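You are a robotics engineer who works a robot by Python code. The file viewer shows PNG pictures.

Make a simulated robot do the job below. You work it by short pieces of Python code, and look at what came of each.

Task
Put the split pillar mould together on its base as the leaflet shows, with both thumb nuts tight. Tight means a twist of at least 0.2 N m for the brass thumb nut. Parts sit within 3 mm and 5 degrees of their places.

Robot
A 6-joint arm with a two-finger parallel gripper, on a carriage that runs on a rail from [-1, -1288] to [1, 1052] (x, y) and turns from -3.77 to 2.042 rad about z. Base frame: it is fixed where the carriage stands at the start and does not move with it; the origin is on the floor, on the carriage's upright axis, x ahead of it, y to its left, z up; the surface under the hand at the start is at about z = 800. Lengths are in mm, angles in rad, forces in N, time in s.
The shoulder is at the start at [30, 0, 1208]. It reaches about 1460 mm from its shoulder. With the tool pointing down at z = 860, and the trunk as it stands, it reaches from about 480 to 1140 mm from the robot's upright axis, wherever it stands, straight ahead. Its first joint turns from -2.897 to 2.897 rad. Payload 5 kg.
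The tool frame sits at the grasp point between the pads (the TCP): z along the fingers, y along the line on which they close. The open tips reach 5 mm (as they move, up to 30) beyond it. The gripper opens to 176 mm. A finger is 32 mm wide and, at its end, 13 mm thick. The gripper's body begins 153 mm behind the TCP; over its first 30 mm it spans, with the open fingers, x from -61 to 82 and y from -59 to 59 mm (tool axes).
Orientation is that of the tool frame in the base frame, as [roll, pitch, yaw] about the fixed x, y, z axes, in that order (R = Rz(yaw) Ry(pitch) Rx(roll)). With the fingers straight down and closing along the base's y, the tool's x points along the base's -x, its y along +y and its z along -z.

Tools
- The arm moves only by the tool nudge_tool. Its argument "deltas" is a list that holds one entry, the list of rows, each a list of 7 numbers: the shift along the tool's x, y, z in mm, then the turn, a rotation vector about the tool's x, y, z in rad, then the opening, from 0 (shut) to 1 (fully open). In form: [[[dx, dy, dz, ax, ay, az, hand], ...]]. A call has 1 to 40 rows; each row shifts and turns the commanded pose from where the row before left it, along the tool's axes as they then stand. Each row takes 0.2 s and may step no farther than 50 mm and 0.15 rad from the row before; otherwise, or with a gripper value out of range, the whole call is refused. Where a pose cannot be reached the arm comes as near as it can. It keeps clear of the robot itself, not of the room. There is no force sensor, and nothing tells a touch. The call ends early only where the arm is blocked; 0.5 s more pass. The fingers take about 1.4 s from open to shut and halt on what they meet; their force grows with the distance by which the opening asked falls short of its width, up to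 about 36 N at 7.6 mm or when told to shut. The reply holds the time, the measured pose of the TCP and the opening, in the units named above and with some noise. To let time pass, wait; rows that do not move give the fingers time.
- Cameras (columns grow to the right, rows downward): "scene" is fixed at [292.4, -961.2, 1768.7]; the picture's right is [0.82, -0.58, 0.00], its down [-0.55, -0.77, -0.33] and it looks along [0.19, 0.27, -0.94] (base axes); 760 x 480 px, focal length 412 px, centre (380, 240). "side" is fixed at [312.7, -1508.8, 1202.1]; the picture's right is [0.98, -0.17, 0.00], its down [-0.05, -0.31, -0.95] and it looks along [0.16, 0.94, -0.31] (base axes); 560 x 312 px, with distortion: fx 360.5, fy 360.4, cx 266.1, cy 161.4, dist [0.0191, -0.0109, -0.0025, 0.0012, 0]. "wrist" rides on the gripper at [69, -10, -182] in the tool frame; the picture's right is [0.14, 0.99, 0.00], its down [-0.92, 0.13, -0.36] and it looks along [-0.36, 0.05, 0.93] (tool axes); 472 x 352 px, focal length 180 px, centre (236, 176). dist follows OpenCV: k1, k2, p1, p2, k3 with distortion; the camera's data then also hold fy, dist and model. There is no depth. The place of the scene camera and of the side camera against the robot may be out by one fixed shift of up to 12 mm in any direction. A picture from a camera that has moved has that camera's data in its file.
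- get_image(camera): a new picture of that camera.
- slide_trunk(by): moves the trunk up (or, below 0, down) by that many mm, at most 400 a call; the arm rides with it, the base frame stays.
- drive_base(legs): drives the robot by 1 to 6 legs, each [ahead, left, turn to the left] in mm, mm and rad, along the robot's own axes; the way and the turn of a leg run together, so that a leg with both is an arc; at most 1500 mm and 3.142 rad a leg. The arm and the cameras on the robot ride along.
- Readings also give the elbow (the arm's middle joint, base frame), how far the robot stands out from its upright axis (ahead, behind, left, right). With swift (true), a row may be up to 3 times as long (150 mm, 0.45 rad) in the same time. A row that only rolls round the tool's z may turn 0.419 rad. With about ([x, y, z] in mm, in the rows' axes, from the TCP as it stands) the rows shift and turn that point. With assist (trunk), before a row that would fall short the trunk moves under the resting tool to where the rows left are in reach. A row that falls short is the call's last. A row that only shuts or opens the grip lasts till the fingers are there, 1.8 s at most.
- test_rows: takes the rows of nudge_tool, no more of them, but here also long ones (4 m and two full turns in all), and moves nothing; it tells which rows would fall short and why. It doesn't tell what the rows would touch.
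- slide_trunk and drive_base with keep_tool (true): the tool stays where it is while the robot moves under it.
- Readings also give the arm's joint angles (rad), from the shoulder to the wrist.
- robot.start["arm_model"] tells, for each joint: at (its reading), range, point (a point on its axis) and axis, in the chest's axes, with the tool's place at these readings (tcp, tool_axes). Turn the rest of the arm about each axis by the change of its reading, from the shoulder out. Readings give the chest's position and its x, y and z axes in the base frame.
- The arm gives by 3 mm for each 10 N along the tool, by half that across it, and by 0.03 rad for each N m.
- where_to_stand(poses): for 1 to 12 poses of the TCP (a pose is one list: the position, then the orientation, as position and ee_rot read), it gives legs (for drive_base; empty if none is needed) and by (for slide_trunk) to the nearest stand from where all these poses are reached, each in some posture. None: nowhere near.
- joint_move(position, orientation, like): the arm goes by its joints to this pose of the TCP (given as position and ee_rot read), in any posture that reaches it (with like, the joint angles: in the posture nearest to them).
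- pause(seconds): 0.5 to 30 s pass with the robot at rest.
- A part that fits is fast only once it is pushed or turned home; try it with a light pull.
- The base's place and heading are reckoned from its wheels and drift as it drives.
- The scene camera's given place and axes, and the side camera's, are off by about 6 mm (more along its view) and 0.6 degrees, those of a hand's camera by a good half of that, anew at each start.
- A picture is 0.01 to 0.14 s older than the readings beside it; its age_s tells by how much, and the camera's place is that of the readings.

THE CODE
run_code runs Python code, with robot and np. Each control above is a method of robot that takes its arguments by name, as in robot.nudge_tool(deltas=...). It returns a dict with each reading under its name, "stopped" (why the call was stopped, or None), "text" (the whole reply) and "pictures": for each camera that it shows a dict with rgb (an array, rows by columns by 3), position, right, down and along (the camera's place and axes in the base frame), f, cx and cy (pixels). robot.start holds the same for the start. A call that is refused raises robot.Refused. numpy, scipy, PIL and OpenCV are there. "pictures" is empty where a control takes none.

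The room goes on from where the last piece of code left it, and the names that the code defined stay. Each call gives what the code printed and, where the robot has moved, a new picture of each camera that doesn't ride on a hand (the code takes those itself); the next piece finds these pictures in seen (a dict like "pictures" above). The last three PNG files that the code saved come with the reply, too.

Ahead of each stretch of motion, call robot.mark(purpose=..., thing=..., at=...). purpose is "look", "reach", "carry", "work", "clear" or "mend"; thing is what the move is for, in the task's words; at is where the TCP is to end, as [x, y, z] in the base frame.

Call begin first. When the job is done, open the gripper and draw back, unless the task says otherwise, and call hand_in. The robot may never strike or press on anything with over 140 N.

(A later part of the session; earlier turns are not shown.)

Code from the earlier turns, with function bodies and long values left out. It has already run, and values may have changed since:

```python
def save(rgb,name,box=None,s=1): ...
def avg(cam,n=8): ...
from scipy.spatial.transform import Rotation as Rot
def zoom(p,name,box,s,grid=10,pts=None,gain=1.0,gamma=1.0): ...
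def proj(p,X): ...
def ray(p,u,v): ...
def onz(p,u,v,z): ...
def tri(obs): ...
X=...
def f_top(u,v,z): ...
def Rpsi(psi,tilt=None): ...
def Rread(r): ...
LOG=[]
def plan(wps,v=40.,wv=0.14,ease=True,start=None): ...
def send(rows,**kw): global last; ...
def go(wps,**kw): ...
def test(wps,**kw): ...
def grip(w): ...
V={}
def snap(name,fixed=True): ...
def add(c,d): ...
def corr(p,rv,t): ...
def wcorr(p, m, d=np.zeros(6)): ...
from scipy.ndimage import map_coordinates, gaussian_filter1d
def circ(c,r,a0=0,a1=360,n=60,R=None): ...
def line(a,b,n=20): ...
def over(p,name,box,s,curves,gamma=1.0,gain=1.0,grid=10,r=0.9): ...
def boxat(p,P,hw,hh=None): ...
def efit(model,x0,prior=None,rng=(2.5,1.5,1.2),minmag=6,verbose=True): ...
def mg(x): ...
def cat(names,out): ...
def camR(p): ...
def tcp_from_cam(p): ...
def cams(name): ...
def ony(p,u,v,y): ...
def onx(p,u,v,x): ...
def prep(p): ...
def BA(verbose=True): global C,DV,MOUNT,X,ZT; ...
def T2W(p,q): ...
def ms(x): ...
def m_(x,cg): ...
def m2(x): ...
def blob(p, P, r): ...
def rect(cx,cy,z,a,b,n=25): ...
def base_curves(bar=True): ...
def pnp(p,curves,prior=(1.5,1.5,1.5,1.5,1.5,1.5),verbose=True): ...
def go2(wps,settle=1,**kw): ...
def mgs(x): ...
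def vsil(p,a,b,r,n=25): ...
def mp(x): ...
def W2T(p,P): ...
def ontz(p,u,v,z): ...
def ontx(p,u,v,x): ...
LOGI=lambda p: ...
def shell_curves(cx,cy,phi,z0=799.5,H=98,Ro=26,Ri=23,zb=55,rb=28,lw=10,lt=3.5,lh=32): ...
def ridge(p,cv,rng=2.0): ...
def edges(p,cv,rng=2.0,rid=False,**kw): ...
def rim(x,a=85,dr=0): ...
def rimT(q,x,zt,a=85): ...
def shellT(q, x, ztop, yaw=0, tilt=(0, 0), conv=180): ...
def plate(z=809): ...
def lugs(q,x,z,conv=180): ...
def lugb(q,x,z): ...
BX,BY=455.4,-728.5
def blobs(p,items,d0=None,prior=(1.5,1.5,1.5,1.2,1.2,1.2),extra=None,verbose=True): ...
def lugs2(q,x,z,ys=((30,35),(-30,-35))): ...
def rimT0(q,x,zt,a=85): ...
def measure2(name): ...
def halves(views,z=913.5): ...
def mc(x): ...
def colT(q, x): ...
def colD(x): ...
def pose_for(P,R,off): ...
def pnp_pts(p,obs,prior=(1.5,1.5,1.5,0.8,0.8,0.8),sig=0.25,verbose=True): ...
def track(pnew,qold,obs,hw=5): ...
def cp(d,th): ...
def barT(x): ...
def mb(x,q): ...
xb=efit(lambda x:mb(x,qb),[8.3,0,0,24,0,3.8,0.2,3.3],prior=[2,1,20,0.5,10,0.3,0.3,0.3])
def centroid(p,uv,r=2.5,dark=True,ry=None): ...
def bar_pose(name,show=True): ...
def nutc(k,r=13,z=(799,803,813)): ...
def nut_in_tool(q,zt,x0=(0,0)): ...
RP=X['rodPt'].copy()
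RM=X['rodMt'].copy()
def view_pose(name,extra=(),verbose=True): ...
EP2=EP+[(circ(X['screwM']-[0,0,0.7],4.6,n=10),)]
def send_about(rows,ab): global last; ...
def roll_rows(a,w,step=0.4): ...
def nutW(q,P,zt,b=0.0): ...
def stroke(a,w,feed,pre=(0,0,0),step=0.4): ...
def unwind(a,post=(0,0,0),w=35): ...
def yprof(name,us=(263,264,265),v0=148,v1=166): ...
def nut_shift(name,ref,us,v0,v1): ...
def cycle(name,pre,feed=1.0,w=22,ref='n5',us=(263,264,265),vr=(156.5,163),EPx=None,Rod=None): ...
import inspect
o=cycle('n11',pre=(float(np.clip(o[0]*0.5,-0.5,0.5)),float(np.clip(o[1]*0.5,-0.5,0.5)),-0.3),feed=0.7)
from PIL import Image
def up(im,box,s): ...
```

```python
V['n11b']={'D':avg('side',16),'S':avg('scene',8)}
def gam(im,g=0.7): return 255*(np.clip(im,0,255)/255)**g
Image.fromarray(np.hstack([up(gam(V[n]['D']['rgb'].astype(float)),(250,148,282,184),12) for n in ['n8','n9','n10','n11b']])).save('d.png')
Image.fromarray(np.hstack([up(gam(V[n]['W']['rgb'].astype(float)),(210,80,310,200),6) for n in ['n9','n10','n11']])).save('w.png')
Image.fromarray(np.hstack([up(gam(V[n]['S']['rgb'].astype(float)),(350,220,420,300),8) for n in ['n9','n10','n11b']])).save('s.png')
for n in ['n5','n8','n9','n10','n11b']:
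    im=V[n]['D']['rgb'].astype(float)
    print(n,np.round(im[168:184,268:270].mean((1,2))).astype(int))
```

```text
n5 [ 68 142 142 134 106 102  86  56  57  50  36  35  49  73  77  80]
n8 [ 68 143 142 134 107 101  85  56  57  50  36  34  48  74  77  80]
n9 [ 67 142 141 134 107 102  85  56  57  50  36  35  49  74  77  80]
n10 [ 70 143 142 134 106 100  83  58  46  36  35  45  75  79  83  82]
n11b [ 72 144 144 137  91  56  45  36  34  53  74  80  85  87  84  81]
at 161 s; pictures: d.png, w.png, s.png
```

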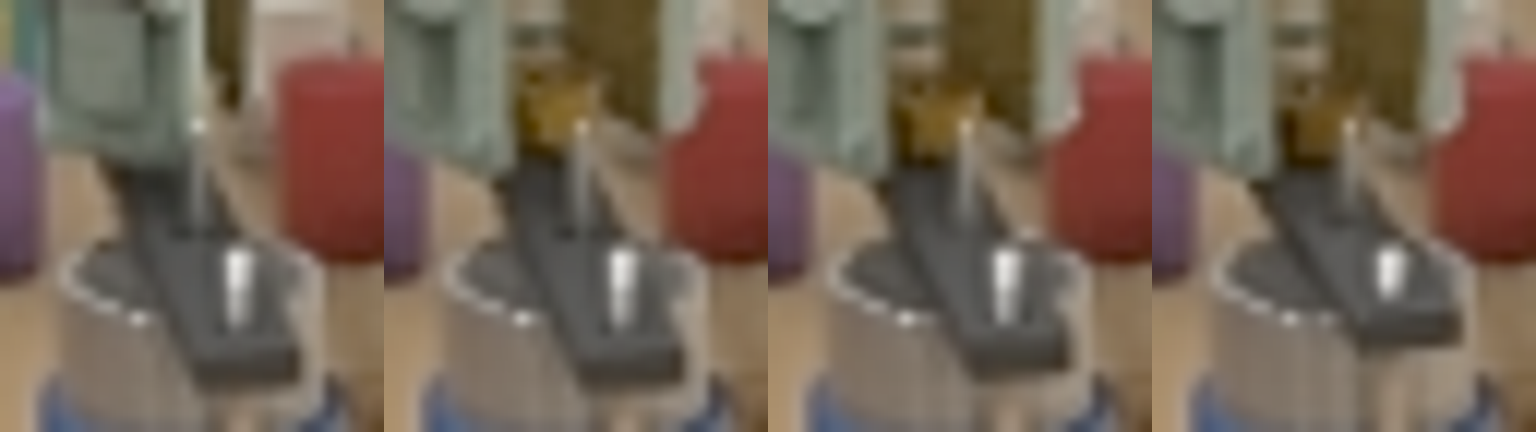

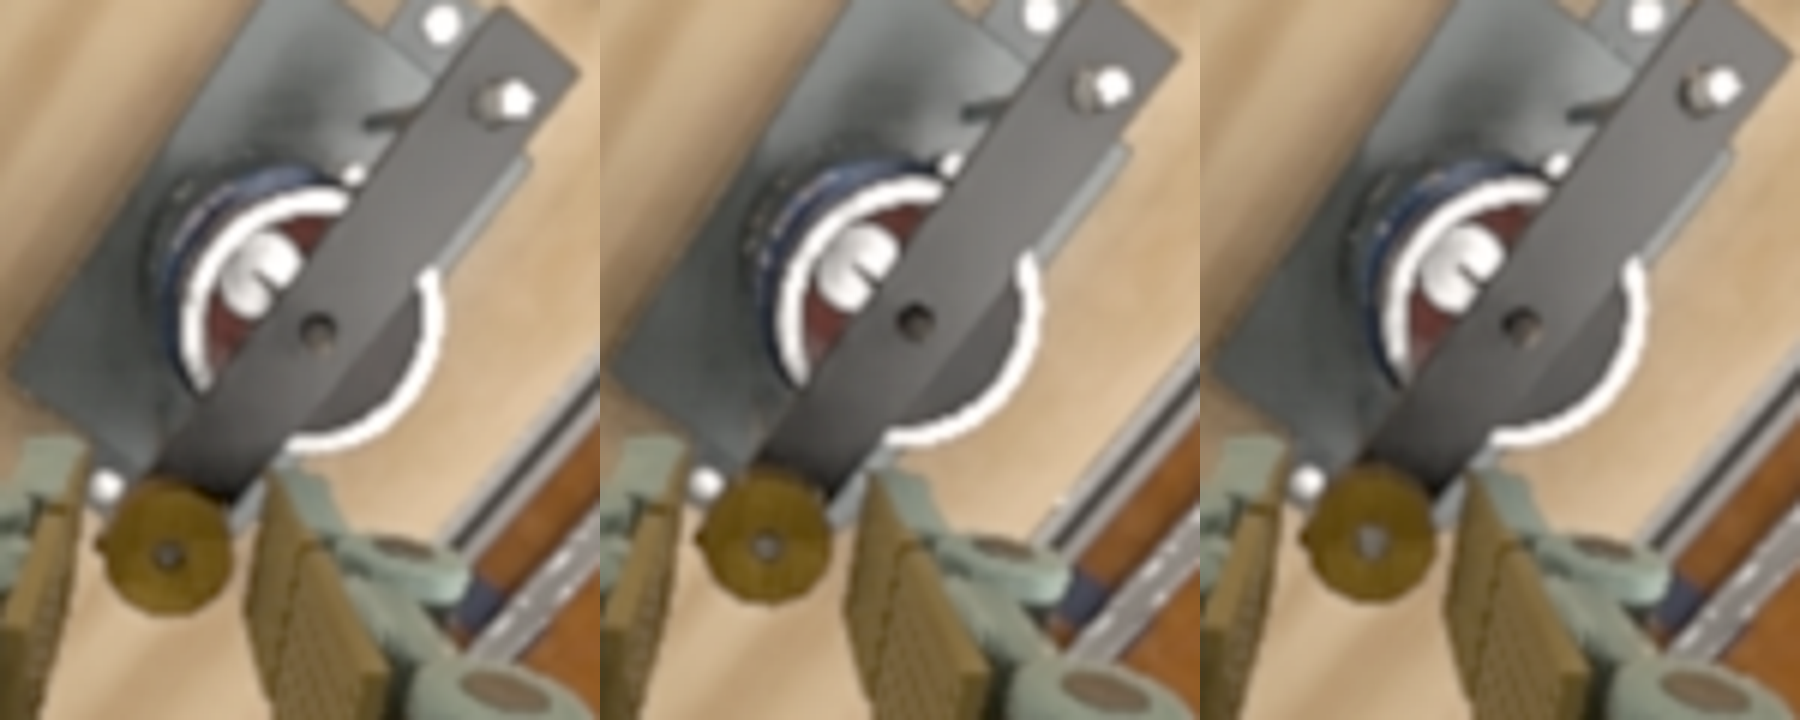

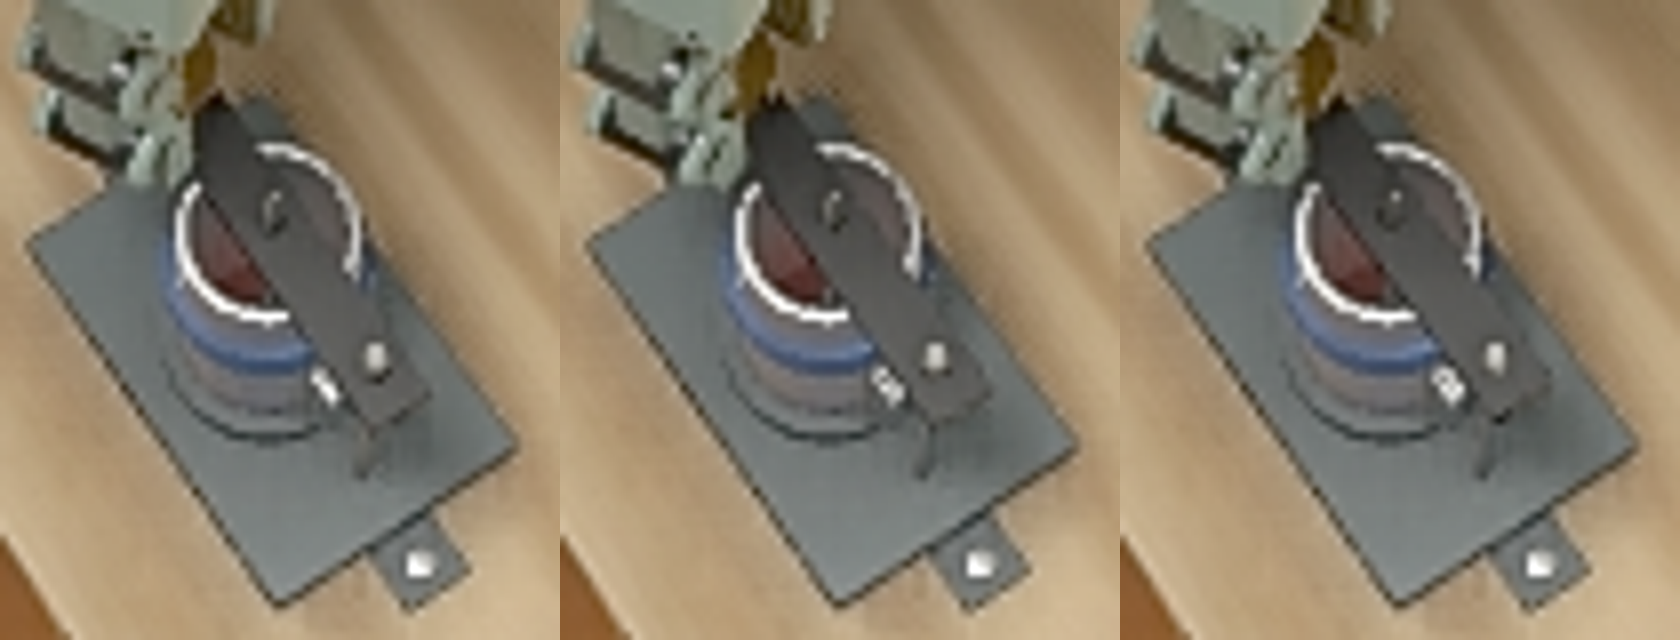

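```python
def mend_edge(name,us=(268,269)):
    im=V[name]['D']['rgb'].astype(float);a=im[170:186,list(us)].mean((1,2));k=int(np.argmin(a))
    while a[k+1]<55:k+=1
    return 170+k+(55-a[k])/(a[k+1]-a[k])
print([round(mend_edge(n),2) for n in ['n5','n8','n9','n10','n11','n11b']])
def loosen(a_open,a,w=22,feed=-0.7):
    h=w/176
    rows=roll_rows(a_open,35,0.41)+[[0,0,0,0,0,0,29/176],[0,0,0,0,0,0,h],[0,0,feed/2,0,0,-0.14,h]]
    n=int(np.ceil((a-0.28)/0.4));rows+=[[0,0,0,0,0,-(a-0.28)/n,h]]*n
    rows+=[[0,0,feed/2,0,0,-0.14,h],[0,0,0,0,0,0,h]]
    print(len(rows))
    return send([[float(x) for x in r_] for r_ in rows])
robot.mark(purpose="mend",thing="first brass thumb nut",at=[455.4,-678.4,957.5])
loosen(5.68,5.68)
snap('n12');V['n12']['D']=avg('side',12)
print('edge',mend_edge('n12'))
Image.fromarray(np.hstack([up(gam(V[n]['D']['rgb'].astype(float)),(250,148,282,184),12) for n in ['n9','n10','n11b','n12']])).save('d.png')
```

```text
[np.float64(180.25), np.float64(180.26), np.float64(180.26), np.float64(179.34), np.float64(177.1), np.float64(177.09)]
34
t 169.9 stopped None pos [453.8, -677.9, 957.0] cmd [ 453.61 -677.85  958.5 ] err [ 0.19 -0.05 -1.5 ] rot err mrad [-0.16 -1.87 -4.41] w 25.2 q7 -2.855
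edge 177.41988950276243
at 170 s; pictures: scene, side, d.png
```

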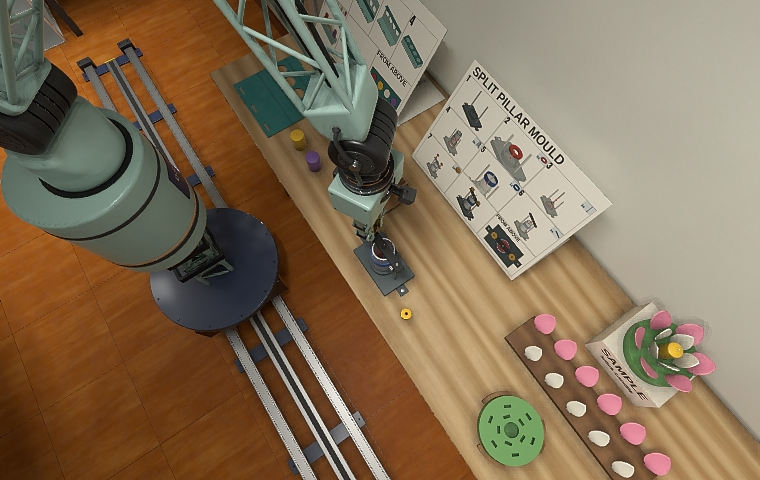

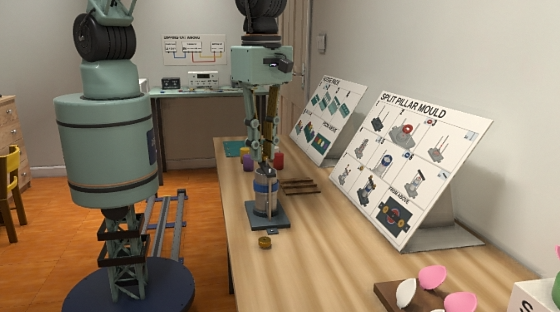

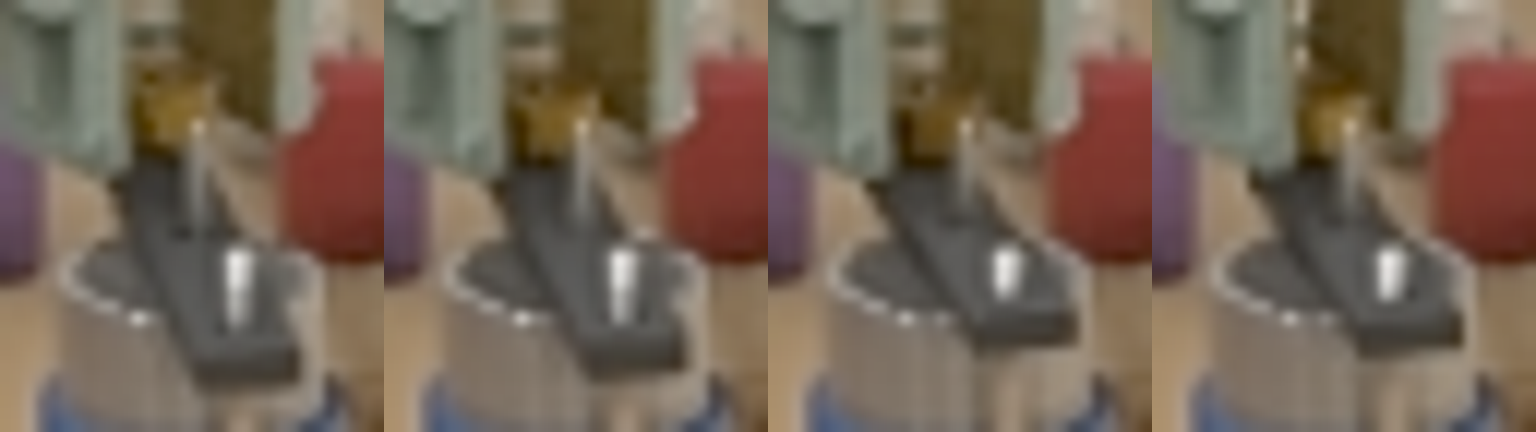

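```python
V['n12b']={'D':avg('side',20),'S':avg('scene',8)}
print('edge',mend_edge('n12b'))
for n in ['n5','n9','n10','n11b','n12b']:
    im=V[n]['D']['rgb'].astype(float)
    for u in (263,264):
        print(n,u,np.round(im[153:165,u,0]).astype(int),np.round(im[153:165,u,0]-im[153:165,u,2]).astype(int))
    print(nut_shift(n,'n5',(263,264,265),156.5,163))
Image.fromarray(np.hstack([up(gam(V[n]['W']['rgb'].astype(float)),(210,80,310,200),6) for n in ['n10','n11','n12']])).save('w.png')
Image.fromarray(np.hstack([up(gam(V[n]['D']['rgb'].astype(float),0.6),(254,150,274,172),22) for n in ['n9','n10','n11b','n12b']])).save('d.png')
```

```text
edge 177.4364640883978
n5 263 [43 60 80 78 74 74 40 26 22 30 32 34] [41 50 62 66 65 55 38 20  9  6  5  4]
n5 264 [ 50  58 101 102  97  93  64  23  20  26  27  32] [42 54 70 77 73 60 40 21 10  8  6  6]
(np.float64(8.881784197001252e-16), np.float64(1.0))
n9 263 [73 64 76 82 92 89 80 34 26 32 32 32] [43 48 57 66 70 65 52 32 16  8  4  4]
n9 264 [69 72 80 94 95 92 83 47 23 27 30 30] [42 49 60 72 76 70 54 33 15  7  6  5]
(np.float64(0.7000000000000015), np.float64(0.9999423892650742))
n10 263 [95 64 69 75 84 83 76 54 21 29 34 36] [41 41 45 56 65 66 58 42 21 10  4  4]
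n10 264 [71 56 60 75 87 84 80 65 33 30 32 34] [40 42 49 59 69 69 60 42 23 10  6  5]
(np.float64(1.280000000000002), np.float64(0.9999534744173211))
n11b 263 [104  67  78  74  68  66  60  51  24  29  38  40] [37 37 39 45 53 55 51 40 24 13  6  5]
n11b 264 [77 60 61 67 71 67 64 55 28 33 37 38] [39 38 42 50 57 58 51 40 24 13  8  6]
(np.float64(1.6000000000000023), np.float64(0.9996560089888056))
n12b 263 [59 58 49 61 72 71 59 44 16 25 30 33] [38 41 44 52 59 59 52 37 16 10  6  5]
n12b 264 [43 51 50 72 99 95 91 69 27 26 30 34] [36 40 48 60 70 69 60 42 23 11  8  7]
(np.float64(1.160000000000002), np.float64(0.9997280007247706))
at 170 s; pictures: w.png, d.png
```

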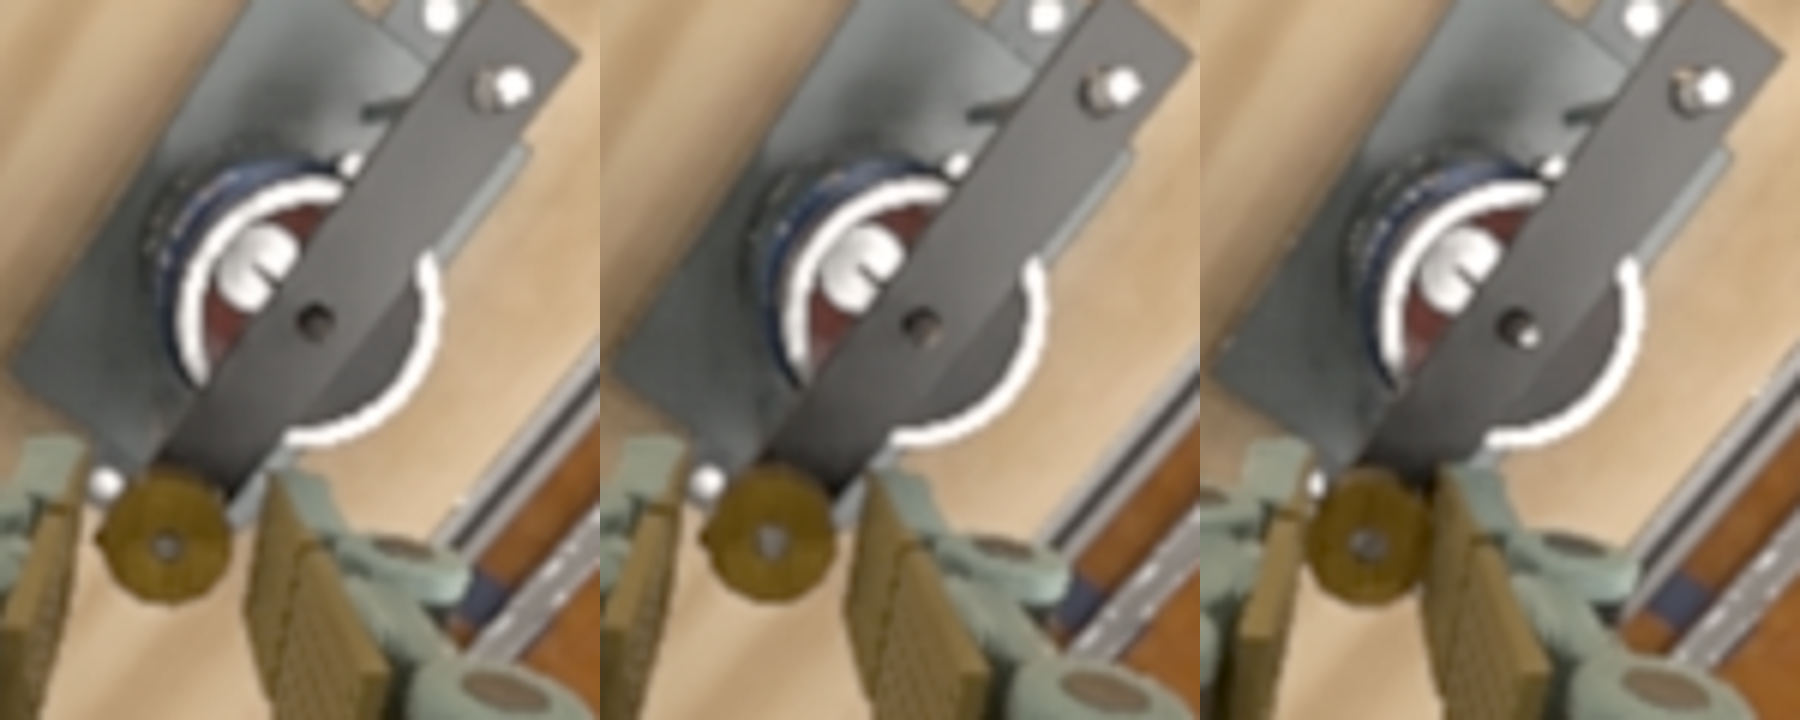

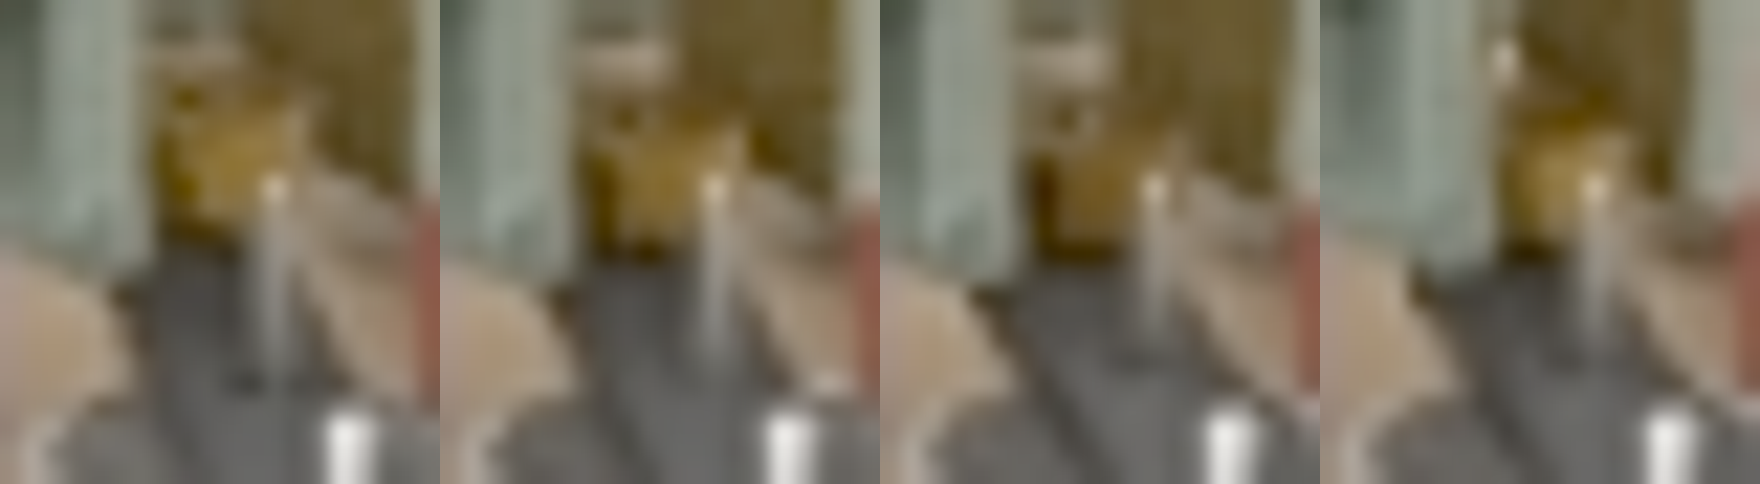

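```python
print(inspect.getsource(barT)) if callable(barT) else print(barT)
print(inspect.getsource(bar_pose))
print(xb, [ (len(e[0]),np.round(np.mean(e[0],0),1)) for e in EP2])
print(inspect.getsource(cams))
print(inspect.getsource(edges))
```

```text
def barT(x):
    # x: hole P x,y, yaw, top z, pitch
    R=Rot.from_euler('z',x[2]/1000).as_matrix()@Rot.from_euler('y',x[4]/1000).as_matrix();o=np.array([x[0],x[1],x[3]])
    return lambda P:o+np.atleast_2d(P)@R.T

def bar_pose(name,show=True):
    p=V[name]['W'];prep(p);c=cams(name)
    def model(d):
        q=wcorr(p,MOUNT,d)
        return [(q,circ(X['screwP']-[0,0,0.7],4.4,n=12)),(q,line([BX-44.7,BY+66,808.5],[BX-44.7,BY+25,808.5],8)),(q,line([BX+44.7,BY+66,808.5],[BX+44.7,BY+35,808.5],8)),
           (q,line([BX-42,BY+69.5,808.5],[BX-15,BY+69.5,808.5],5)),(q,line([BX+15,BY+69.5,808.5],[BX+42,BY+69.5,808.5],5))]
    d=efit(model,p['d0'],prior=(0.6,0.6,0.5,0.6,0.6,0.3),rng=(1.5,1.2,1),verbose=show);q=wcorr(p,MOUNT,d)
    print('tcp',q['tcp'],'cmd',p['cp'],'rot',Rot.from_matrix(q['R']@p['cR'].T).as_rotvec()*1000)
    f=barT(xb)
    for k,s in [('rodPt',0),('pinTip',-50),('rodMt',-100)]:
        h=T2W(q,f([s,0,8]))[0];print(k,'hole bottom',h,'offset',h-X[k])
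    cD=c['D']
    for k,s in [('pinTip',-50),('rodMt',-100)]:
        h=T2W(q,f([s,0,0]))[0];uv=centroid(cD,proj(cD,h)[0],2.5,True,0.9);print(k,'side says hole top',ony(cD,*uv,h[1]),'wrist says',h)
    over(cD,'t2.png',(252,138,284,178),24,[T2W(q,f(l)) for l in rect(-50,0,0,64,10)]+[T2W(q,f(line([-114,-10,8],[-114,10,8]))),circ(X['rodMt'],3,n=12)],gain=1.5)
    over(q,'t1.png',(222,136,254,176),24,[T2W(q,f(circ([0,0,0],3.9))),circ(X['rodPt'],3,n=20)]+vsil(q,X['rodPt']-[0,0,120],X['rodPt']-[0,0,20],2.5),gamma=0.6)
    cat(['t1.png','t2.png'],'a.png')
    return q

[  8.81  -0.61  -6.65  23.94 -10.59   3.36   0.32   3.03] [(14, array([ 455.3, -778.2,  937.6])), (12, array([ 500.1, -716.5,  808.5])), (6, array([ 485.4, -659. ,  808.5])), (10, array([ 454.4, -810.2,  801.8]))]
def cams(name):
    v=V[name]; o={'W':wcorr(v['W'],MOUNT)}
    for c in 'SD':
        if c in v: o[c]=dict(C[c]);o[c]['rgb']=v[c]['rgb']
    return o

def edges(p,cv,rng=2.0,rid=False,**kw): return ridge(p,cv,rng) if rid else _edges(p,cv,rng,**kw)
at 170 s; pictures: none, as the robot has not moved
```

```python
def brT(x):
    R=Rot.from_rotvec(np.array(x[3:6])/1000).as_matrix();o=np.array(x[:3])
    return lambda P:o+np.atleast_2d(P)@R.T
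def br_fit(name,x0,fixed=None,show=True):
    q=view_pose(name,EP2,verbose=False);c=cams(name)
    if fixed:
        for k in 'SD': c[k]['rgb']=V[fixed][k]['rgb']
    def model(x):
        f=brT(x)
        return [(q,f(line([10,25,0],[10,-62,0],30))),(q,f(line([-10,20,0],[-10,-62,0],30))),(q,f(line([-9,-64,0],[6,-64,0],8))),
          (c['D'],f(line([-8,-64,-8],[8,-64,-8],8))),(c['D'],f(line([-10,-58,-8],[-10,30,-8],14))),(c['D'],f(line([10,-58,0],[10,20,0],14))),
          (c['S'],f(line([10,-62,0],[10,20,0],14))),(c['S'],f(line([-10,-62,-8],[-10,20,-8],14)))]
    x=efit(model,x0,prior=[2,2,2,60,30,30],rng=(1.5,1.2,1,0.8),minmag=4)
    if show:
        f=brT(x);cv=[f(l) for l in rect(0,0,0,10,64)]+[f(l) for l in rect(0,0,-8,10,64)]+[f(circ([0,s,0],3.9,n=16)) for s in (-50,50)]
        over(q,'t1.png',(220,76,316,186),8,cv,gamma=0.7);over(c['D'],'t2.png',(252,148,284,184),24,cv,gamma=0.7);over(c['S'],'t3.png',(364,230,408,280),17,cv,gamma=0.7)
        cat(['t1.png','t2.png','t3.png'],name+'.png')
    return x
x9=br_fit('n9',[455.4,-728.5,921.7,0,0,0])
x10=br_fit('n10',[455.4,-728.5,922.3,-25,0,0],show=False)
x11=br_fit('n11',[455.4,-728.5,924,-85,0,0],'n11b')
x12=br_fit('n12',[455.4,-728.5,924,-75,0,0],'n12b')
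```

```text
fit [ 456.04 -728.06  922.35    1.25   89.07  -12.47] [(22, -0.15, 0.26), (28, 0.09, 0.13), (8, -0.02, 0.12), (8, -0.01, 0.24), (12, -0.01, 0.18), (11, -0.05, 0.23), (10, -0.03, 0.37), (10, 0.01, 0.39)]
fit [ 456.03 -728.06  922.65  -31.26   55.11   -4.69] [(24, -0.08, 0.38), (28, 0.04, 0.18), (8, -0.01, 0.06), (8, -0.09, 0.3), (12, 0.04, 0.18), (11, 0.02, 0.13), (11, -0.17, 0.41), (11, 0.06, 0.33)]
fit [ 456.38 -727.3   924.46  -92.32  113.85    0.52] [(22, -0.2, 0.24), (28, 0.05, 0.18), (8, -0.01, 0.14), (7, 0.06, 0.31), (14, -0.05, 0.13), (10, 0.15, 0.23), (12, -0.0, 0.47), (13, -0.01, 0.35)]
fit [ 456.42 -727.39  924.2   -76.63  102.15    0.25] [(22, -0.07, 0.31), (30, 0.01, 0.24), (8, -0.01, 0.1), (8, -0.06, 0.42), (14, 0.12, 0.19), (8, 0.07, 0.22), (12, 0.05, 0.42), (11, -0.09, 0.16)]
at 170 s; pictures: none, as the robot has not moved
```

```python
robot.mark(purpose="mend",thing="first brass thumb nut",at=[455.4,-678.4,957.8])
h=22/176
rows=[[0,0,0,0,0,0,35/176]]+roll_rows(3.05,35,0.41)+[[0,0,0,0,0,0,29/176],[0,0,0,0,0,0,h],[0,0,-0.2,0,0,-0.14,h]]
a=2.85;n=int(np.ceil((a-0.28)/0.4));rows+=[[0,0,0,0,0,-(a-0.28)/n,h]]*n+[[0,0,-0.2,0,0,-0.14,h],[0,0,0,0,0,0,h],[0,0,0,0,0,0,38/176]]
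send([[float(x) for x in r_] for r_ in rows])
snap('n13');V['n13']['D']=avg('side',12)
print('edge',mend_edge('n13'),nut_shift('n13','n5',(263,264,265),156.5,163))
Image.fromarray(np.hstack([up(gam(V[n]['D']['rgb'].astype(float)),(250,148,282,184),12) for n in ['n9','n10','n12b','n13']])).save('d.png')
Image.fromarray(np.hstack([up(gam(V[n]['W']['rgb'].astype(float)),(210,80,310,200),6) for n in ['n10','n12','n13']])).save('w.png')
```

```text
t 176.5 stopped None pos [454.5, -676.6, 956.6] cmd [ 453.61 -677.85  958.9 ] err [ 0.89  1.25 -2.3 ] rot err mrad [-1.4   1.26 -4.41] w 37.7 q7 -2.644
edge 177.42696629213484 (np.float64(1.280000000000002), np.float64(0.9998247802189781))
at 177 s; pictures: scene, side, d.png, w.png
```

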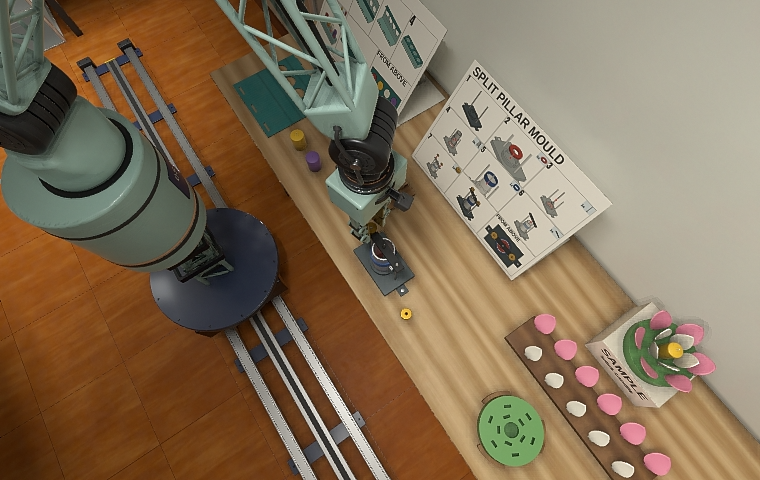

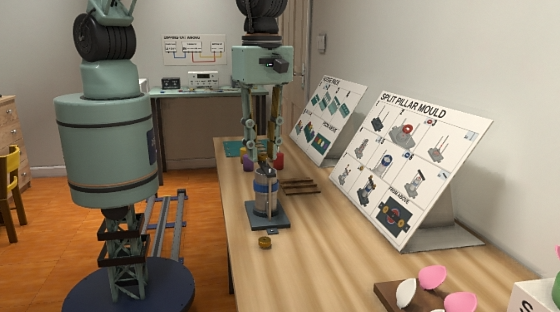

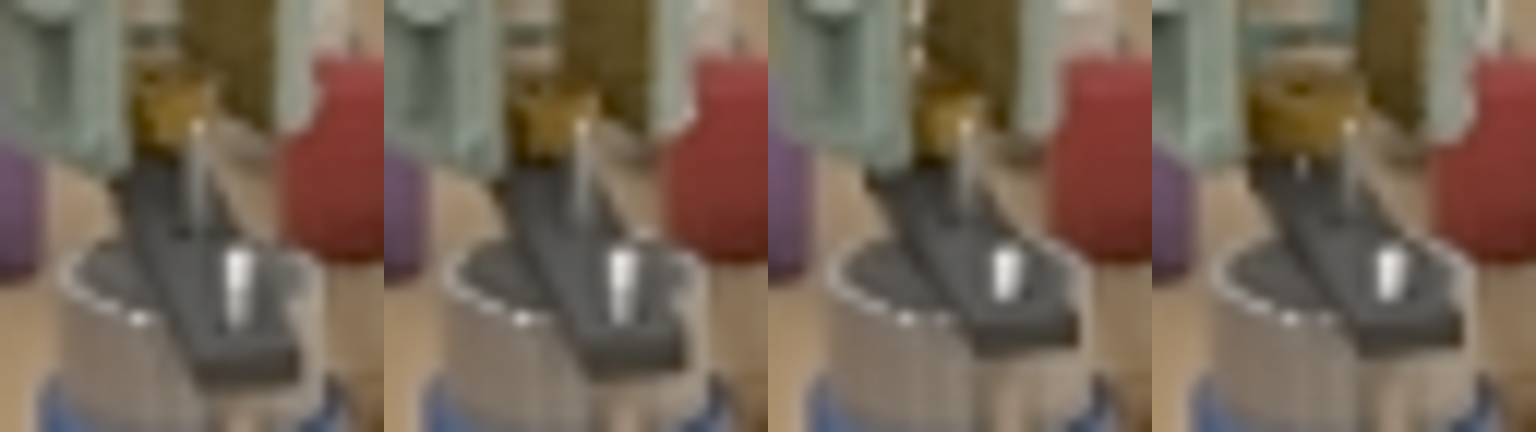

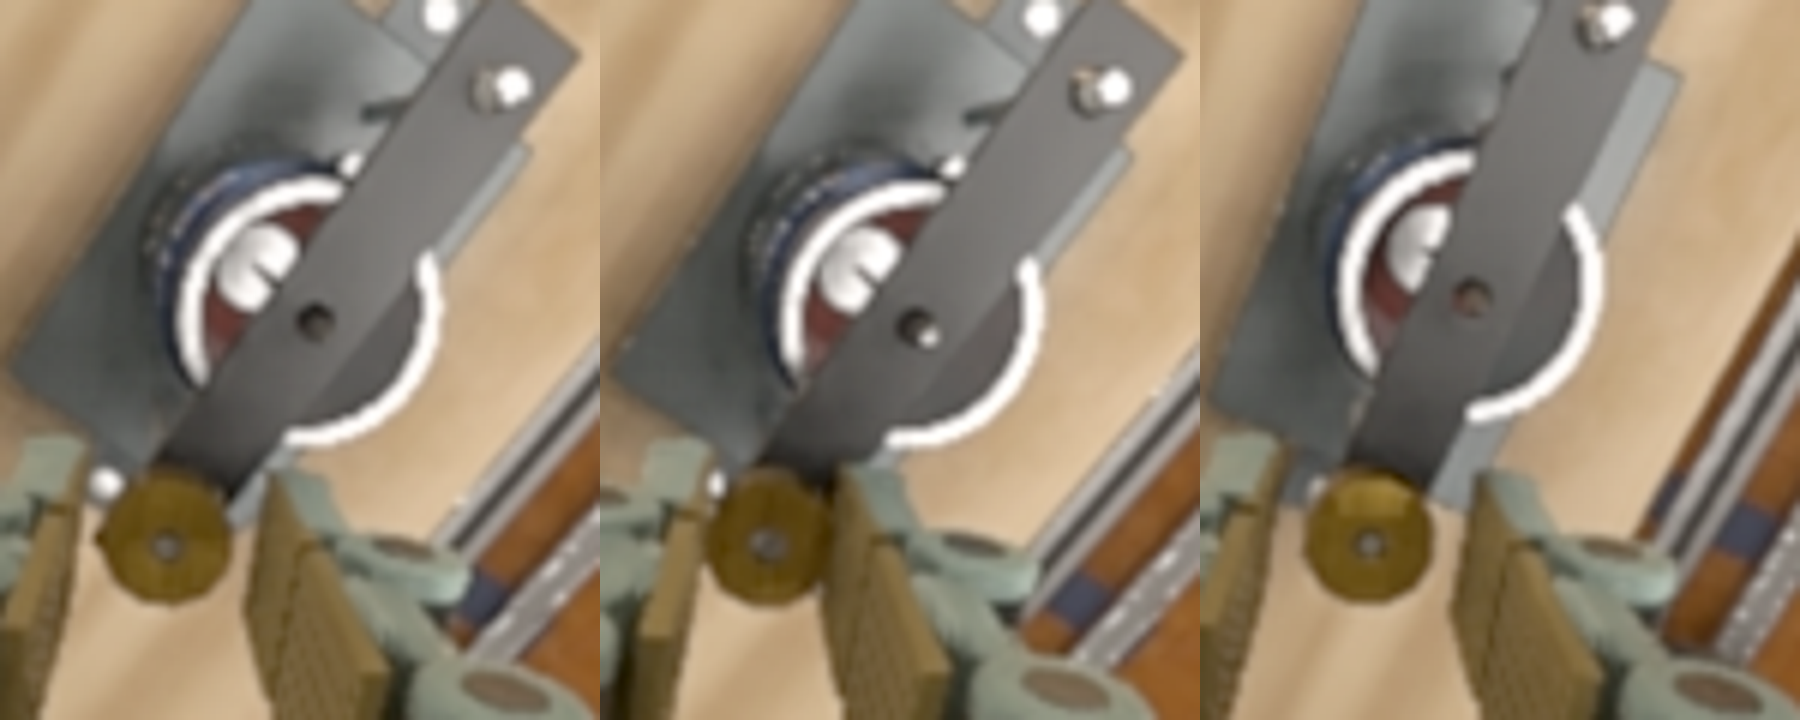

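```python
V['n13']['D']=avg('side',40);V['n13']['S']=avg('scene',20)
c=cams('n13');D=c['D']
for z in (937.7,935,930,925,921.7,919): print(z,proj(D,[[RP[0],RP[1],z],[RP[0]-2,RP[1]-12.8,z]]).round(2).tolist())
print(np.round(D['rgb'][151:166,256:269,0]).astype(int))
print(np.round(D['rgb'][151:166,256:269].mean(2)).astype(int))
f=brT(x12)
cv=[circ([RP[0],RP[1],937.7],3,n=16),circ([RP[0],RP[1],937],13,n=40),circ([RP[0],RP[1],927.7],13,180,360,n=20)]+[np.vstack([f(l) for l in rect(0,0,0,10,64)]+[f(circ([0,s,0],3.9,n=16)) for s in (-50,50)])]
over(D,'t1.png',(250,148,282,184),26,cv,gamma=0.55)
over(D,'t2.png',(250,148,282,184),26,[],gamma=0.55)
cat(['t1.png','t2.png'],'a.png')
q=view_pose('n13',[(circ(X['rodMt'],3,n=14),),(line([BX+44.7,BY+66,808.5],[BX+44.7,BY-30,808.5],12),),(line([BX-44.7,BY-66,808.5],[BX-44.7,BY-40,808.5],8),)])
over(q,'t1.png',(222,150,256,188),24,[circ([RP[0],RP[1],937.7],3,n=16),circ([RP[0],RP[1],937],13,n=40)],gamma=0.6)
over(q,'t2.png',(260,70,294,108),24,[circ(RM,3,n=16),f(circ([0,-50,0],3.9,n=16))],gamma=0.8)
cat(['t1.png','t2.png'],'b.png')
```

```text
937.7 [[262.48, 154.96], [262.54, 156.57]]
935 [[262.48, 156.02], [262.54, 157.64]]
930 [[262.48, 157.96], [262.55, 159.61]]
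925 [[262.49, 159.9], [262.55, 161.57]]
921.7 [[262.49, 161.17], [262.55, 162.86]]
919 [[262.5, 162.21], [262.56, 163.92]]
[[104  69  58  57  53  52  58  75  71  69  64  47  56]
 [104  70  63  78  86 100 111 117 120 118  94  50  53]
 [104  71  65  75  78  84  84  86  94  98  71  45  51]
 [113  79  64  67  71  69  73  68  72  71  69  64  45]
 [114  81  64  75  77  59  49  66  75  74  76  76  43]
 [113  80  48  63  74  81  86  87  86  88  90  94  43]
 [111  80  40  47  59  73  83  89  91  94  98  95  81]
 [107  84  39  47  59  65  71  85  88  96 152 101 106]
 [ 97  80  39  42  55  63  70  77  83  86 113 101  99]
 [ 92  81  50  37  44  48  57  58  71  71  99 105  97]
 [ 83  66  28  28  29  30  75  36  42  52  91 104 102]
 [118 108  38  30  30  31  57  32  31  45  88  95 111]
 [137 137  46  35  33  34  35  33  33  44  76  68 100]
 [133 138  99  51  38  35  35  36  37  46  68  53  63]
 [129 131 125  78  45  38  40  41  40  43  57  53  51]]
[[102  67  60  58  49  44  48  65  62  61  54  33  39]
 [102  67  61  73  75  84  93  99 103 102  80  34  36]
 [101  65  58  64  62  64  63  65  74  81  56  29  34]
 [108  68  49  50  52  48  51  46  50  51  51  47  29]
 [108  66  44  54  54  36  26  42  50  49  52  55  25]
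 [107  65  28  40  50  55  59  59  57  59  62  70  24]
 [106  66  21  25  34  46  53  58  59  62  69  70  61]
 [104  72  22  26  35  38  42  54  56  67 126  78  86]
 [ 95  71  25  24  34  40  44  50  56  62  93  82  80]
 [ 89  73  38  23  28  30  38  38  51  55  85  90  79]
 [ 75  55  18  19  20  20  65  24  31  42  81  90  84]
 [102  92  26  23  25  26  52  26  25  39  81  83  93]
 [114 117  32  28  29  31  32  30  30  40  71  59  84]
 [107 115  82  41  33  32  33  34  34  43  64  47  51]
 [102 106 105  65  38  35  38  39  38  40  54  49  43]]
fit [ 0.11  1.45 -0.04  0.72  0.59 -1.  ] [(9, -0.36, 0.4), (10, -0.13, 0.16), (6, -0.17, 0.09)]
tcp [ 455.35 -677.58  957.15] cmd [ 453.61 -677.85  958.9 ] rot [-1.43 -0.32 -3.84]
at 177 s; pictures: a.png, b.png
```

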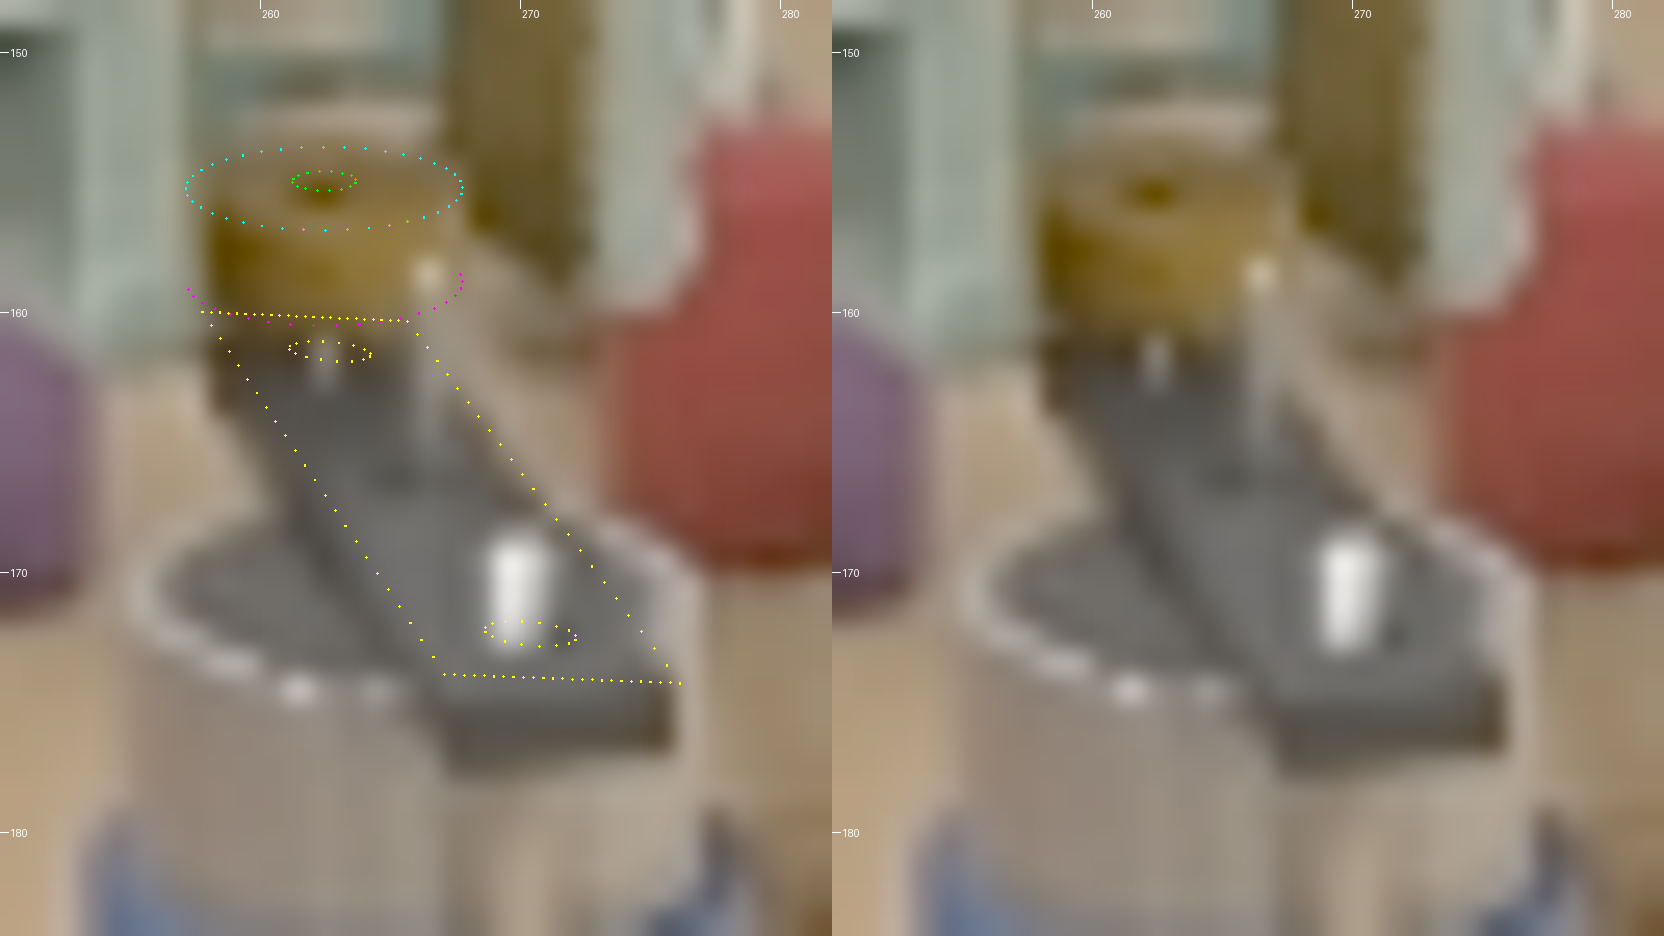

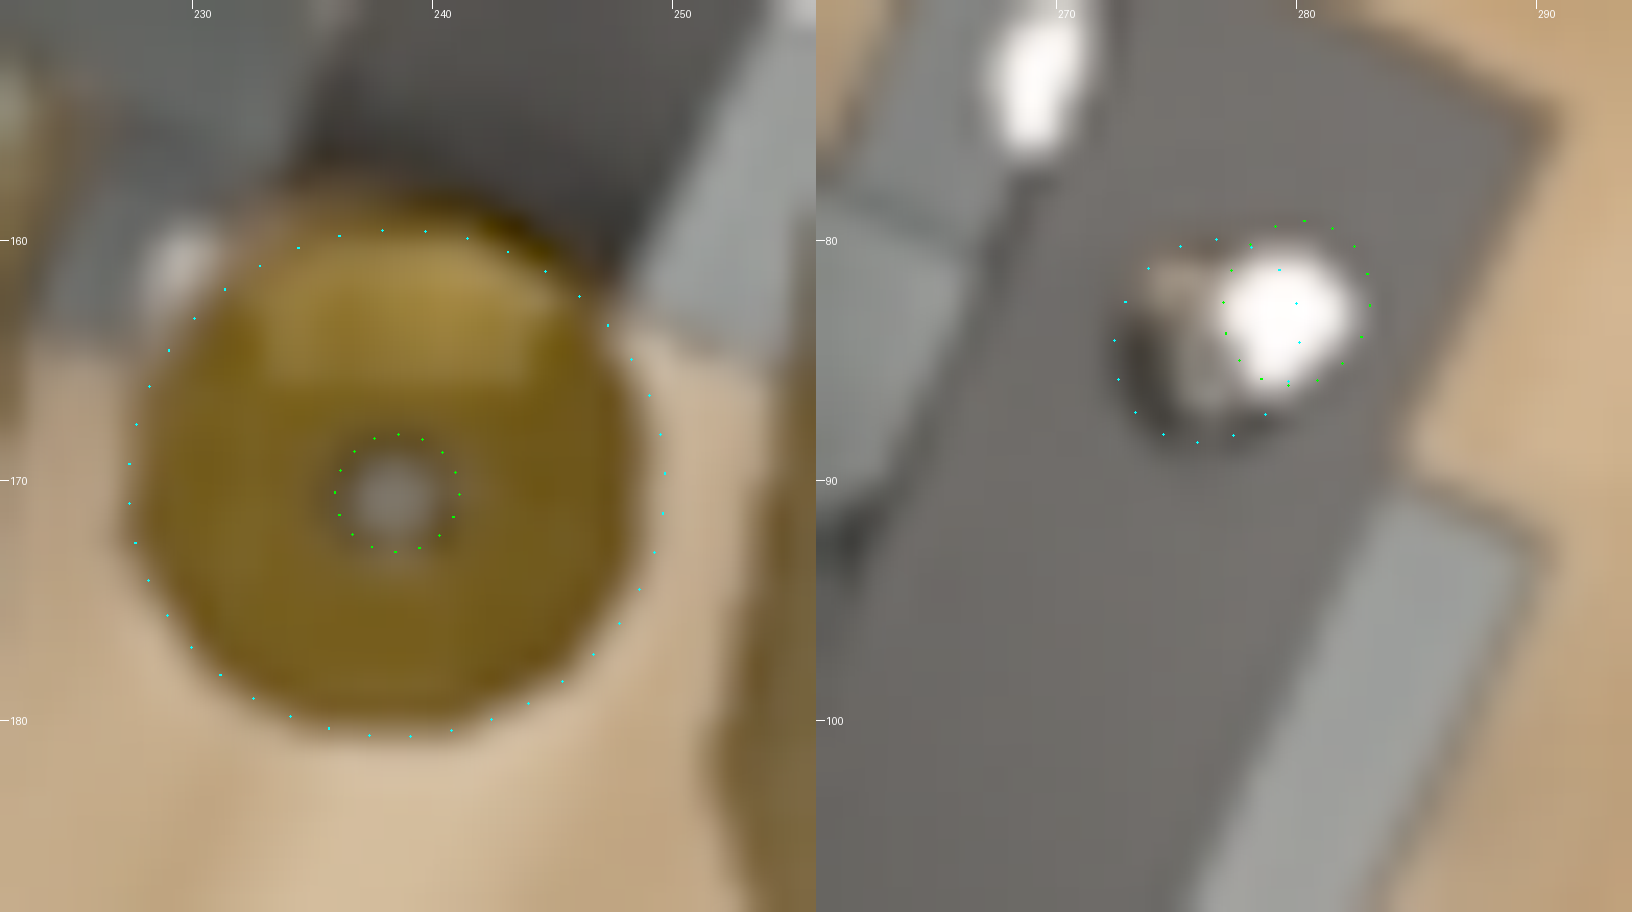

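```python
names=['n5','n6','n7','n9','n10','n11','n12','n13']
for n in names:
    W=V[n]['W'];print(n,'read',W.get('rtcp',W['tcp']),'cam',np.round(W['tcp'],1),'cmd',np.round(W['cp'],1),'w',W['w'],'edge',round(mend_edge(n),2))
for l in LOG[-16:]: print(l[0],l[1],np.round(l[4],1),l[3],np.round(l[6],3))
a=np.hstack([up(gam(V[n]['W']['rgb'].astype(float),0.6),(224,154,254,186),7) for n in names])
b=np.hstack([up(gam(V[n]['D']['rgb'].astype(float),0.55),(253,148,274,170),10) for n in names])
Image.fromarray(np.vstack([a,b])).save('a.png')
def lum(im): 
    g=im.astype(float)@[0.3,0.59,0.11];return np.repeat(g[...,None],3,2)
def nn(im,box,s): return np.array(Image.fromarray(np.clip(im,0,255).astype(np.uint8)).crop(box).resize(((box[2]-box[0])*s,(box[3]-box[1])*s),Image.NEAREST))
b=[nn(gam(lum(V[n]['D']['rgb'])*1.6,0.8),(253,149,274,169),20) for n in ['n5','n6','n7','n9','n10','n11b','n12b','n13']]
Image.fromarray(np.vstack([np.hstack(b[:4]),np.hstack(b[4:])])).save('b.png')
```

```text
n5 read [ 453.4 -678.   962.7] cam [ 452.9 -677.8  963.1] cmd [ 453.1 -676.3  961.5] w 25.9 edge 180.25
n6 read [ 453.5 -676.8  960.5] cam [ 453.5 -678.7  960.9] cmd [ 452.6 -676.9  961.5] w 24.8 edge 180.27
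n7 read [ 454.7 -677.1  959. ] cam [ 453.3 -677.4  958.5] cmd [ 453.7 -677.4  960.5] w 35.1 edge 180.25
n9 read [ 454.5 -679.7  958.6] cam [ 455.8 -681.9  958.3] cmd [ 453.6 -678.4  959.4] w 34.8 edge 180.26
n10 read [ 454.1 -678.9  957.5] cam [ 454.1 -679.5  957.8] cmd [ 453.4 -677.8  958.2] w 34.6 edge 179.34
n11 read [ 455.6 -677.5  957. ] cam [ 454.5 -678.8  957.4] cmd [ 453.6 -677.8  957.8] w 34.4 edge 177.1
n12 read [ 453.8 -677.9  957. ] cam [ 455.  -679.8  957.2] cmd [ 453.6 -677.8  958.5] w 25.2 edge 177.42
n13 read [ 454.5 -676.6  956.6] cam [ 454.6 -678.2  958.2] cmd [ 453.6 -677.8  958.9] w 37.7 edge 177.44
98.7 [ 454.3 -678.1  969.4] [ 453.6 -676.5  970. ] 26.2 [ 0.81  0.59  0.    2.18 -0.01  0.38 -2.84]
99.6 [ 454.6 -676.6  964.8] [ 453.4 -676.3  965. ] 26.2 [ 0.81  0.6   0.    2.18 -0.01  0.37 -2.83]
100.4 [ 453.4 -678.   962.7] [ 453.1 -676.3  961.5] 25.9 [ 0.81  0.6   0.    2.18 -0.    0.37 -2.84]
109.5 [ 454.7 -677.1  959. ] [ 453.7 -677.4  960.5] 35.1 [ 0.81  0.6   0.    2.18 -0.01  0.36 -2.85]
114.3 [ 455.6 -678.   959.2] [ 453.6 -678.4  959.4] 25.4 [ 0.81  0.61  0.    2.17 -0.01  0.38  2.84]
119.1 [ 454.5 -679.7  958.6] [ 453.6 -678.4  959.4] 34.8 [ 0.81  0.61  0.    2.18 -0.    0.36 -2.85]
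124.0 [ 454.8 -677.5  958.5] [ 453.3 -677.9  958.9] 25.2 [ 0.81  0.61  0.    2.18 -0.01  0.36  2.83]
128.9 [ 453.6 -678.8  957.2] [ 453.3 -677.9  958.9] 34.2 [ 0.81  0.61  0.    2.18  0.    0.35 -2.86]
134.3 [ 454.4 -679.   956.4] [ 453.6 -677.7  958.4] 24.8 [0.81 0.61 0.   2.19 0.01 0.34 2.82]
139.3 [ 454.8 -677.2  956.3] [ 453.6 -677.7  958.4] 35.2 [ 0.81  0.61  0.    2.18 -0.01  0.36 -2.85]
144.9 [ 454.4 -678.6  957.2] [ 453.4 -677.8  958.2] 25.1 [ 0.81  0.61  0.    2.18 -0.01  0.36  2.84]
150.4 [ 454.1 -678.9  957.5] [ 453.4 -677.8  958.2] 34.6 [ 0.81  0.61  0.    2.18 -0.    0.35 -2.85]
155.6 [ 454.5 -678.7  956. ] [ 453.6 -677.8  957.8] 25.5 [ 0.81  0.61  0.    2.18 -0.    0.36  2.84]
160.6 [ 455.6 -677.5  957. ] [ 453.6 -677.8  957.8] 34.4 [ 0.81  0.61  0.    2.18 -0.01  0.35 -2.85]
169.9 [ 453.8 -677.9  957. ] [ 453.6 -677.8  958.5] 25.2 [ 0.81  0.61  0.    2.18  0.01  0.35 -2.85]
176.5 [ 454.5 -676.6  956.6] [ 453.6 -677.8  958.9] 37.7 [ 0.81  0.61  0.    2.18 -0.01  0.35 -2.64]
at 177 s; pictures: a.png, b.png
```

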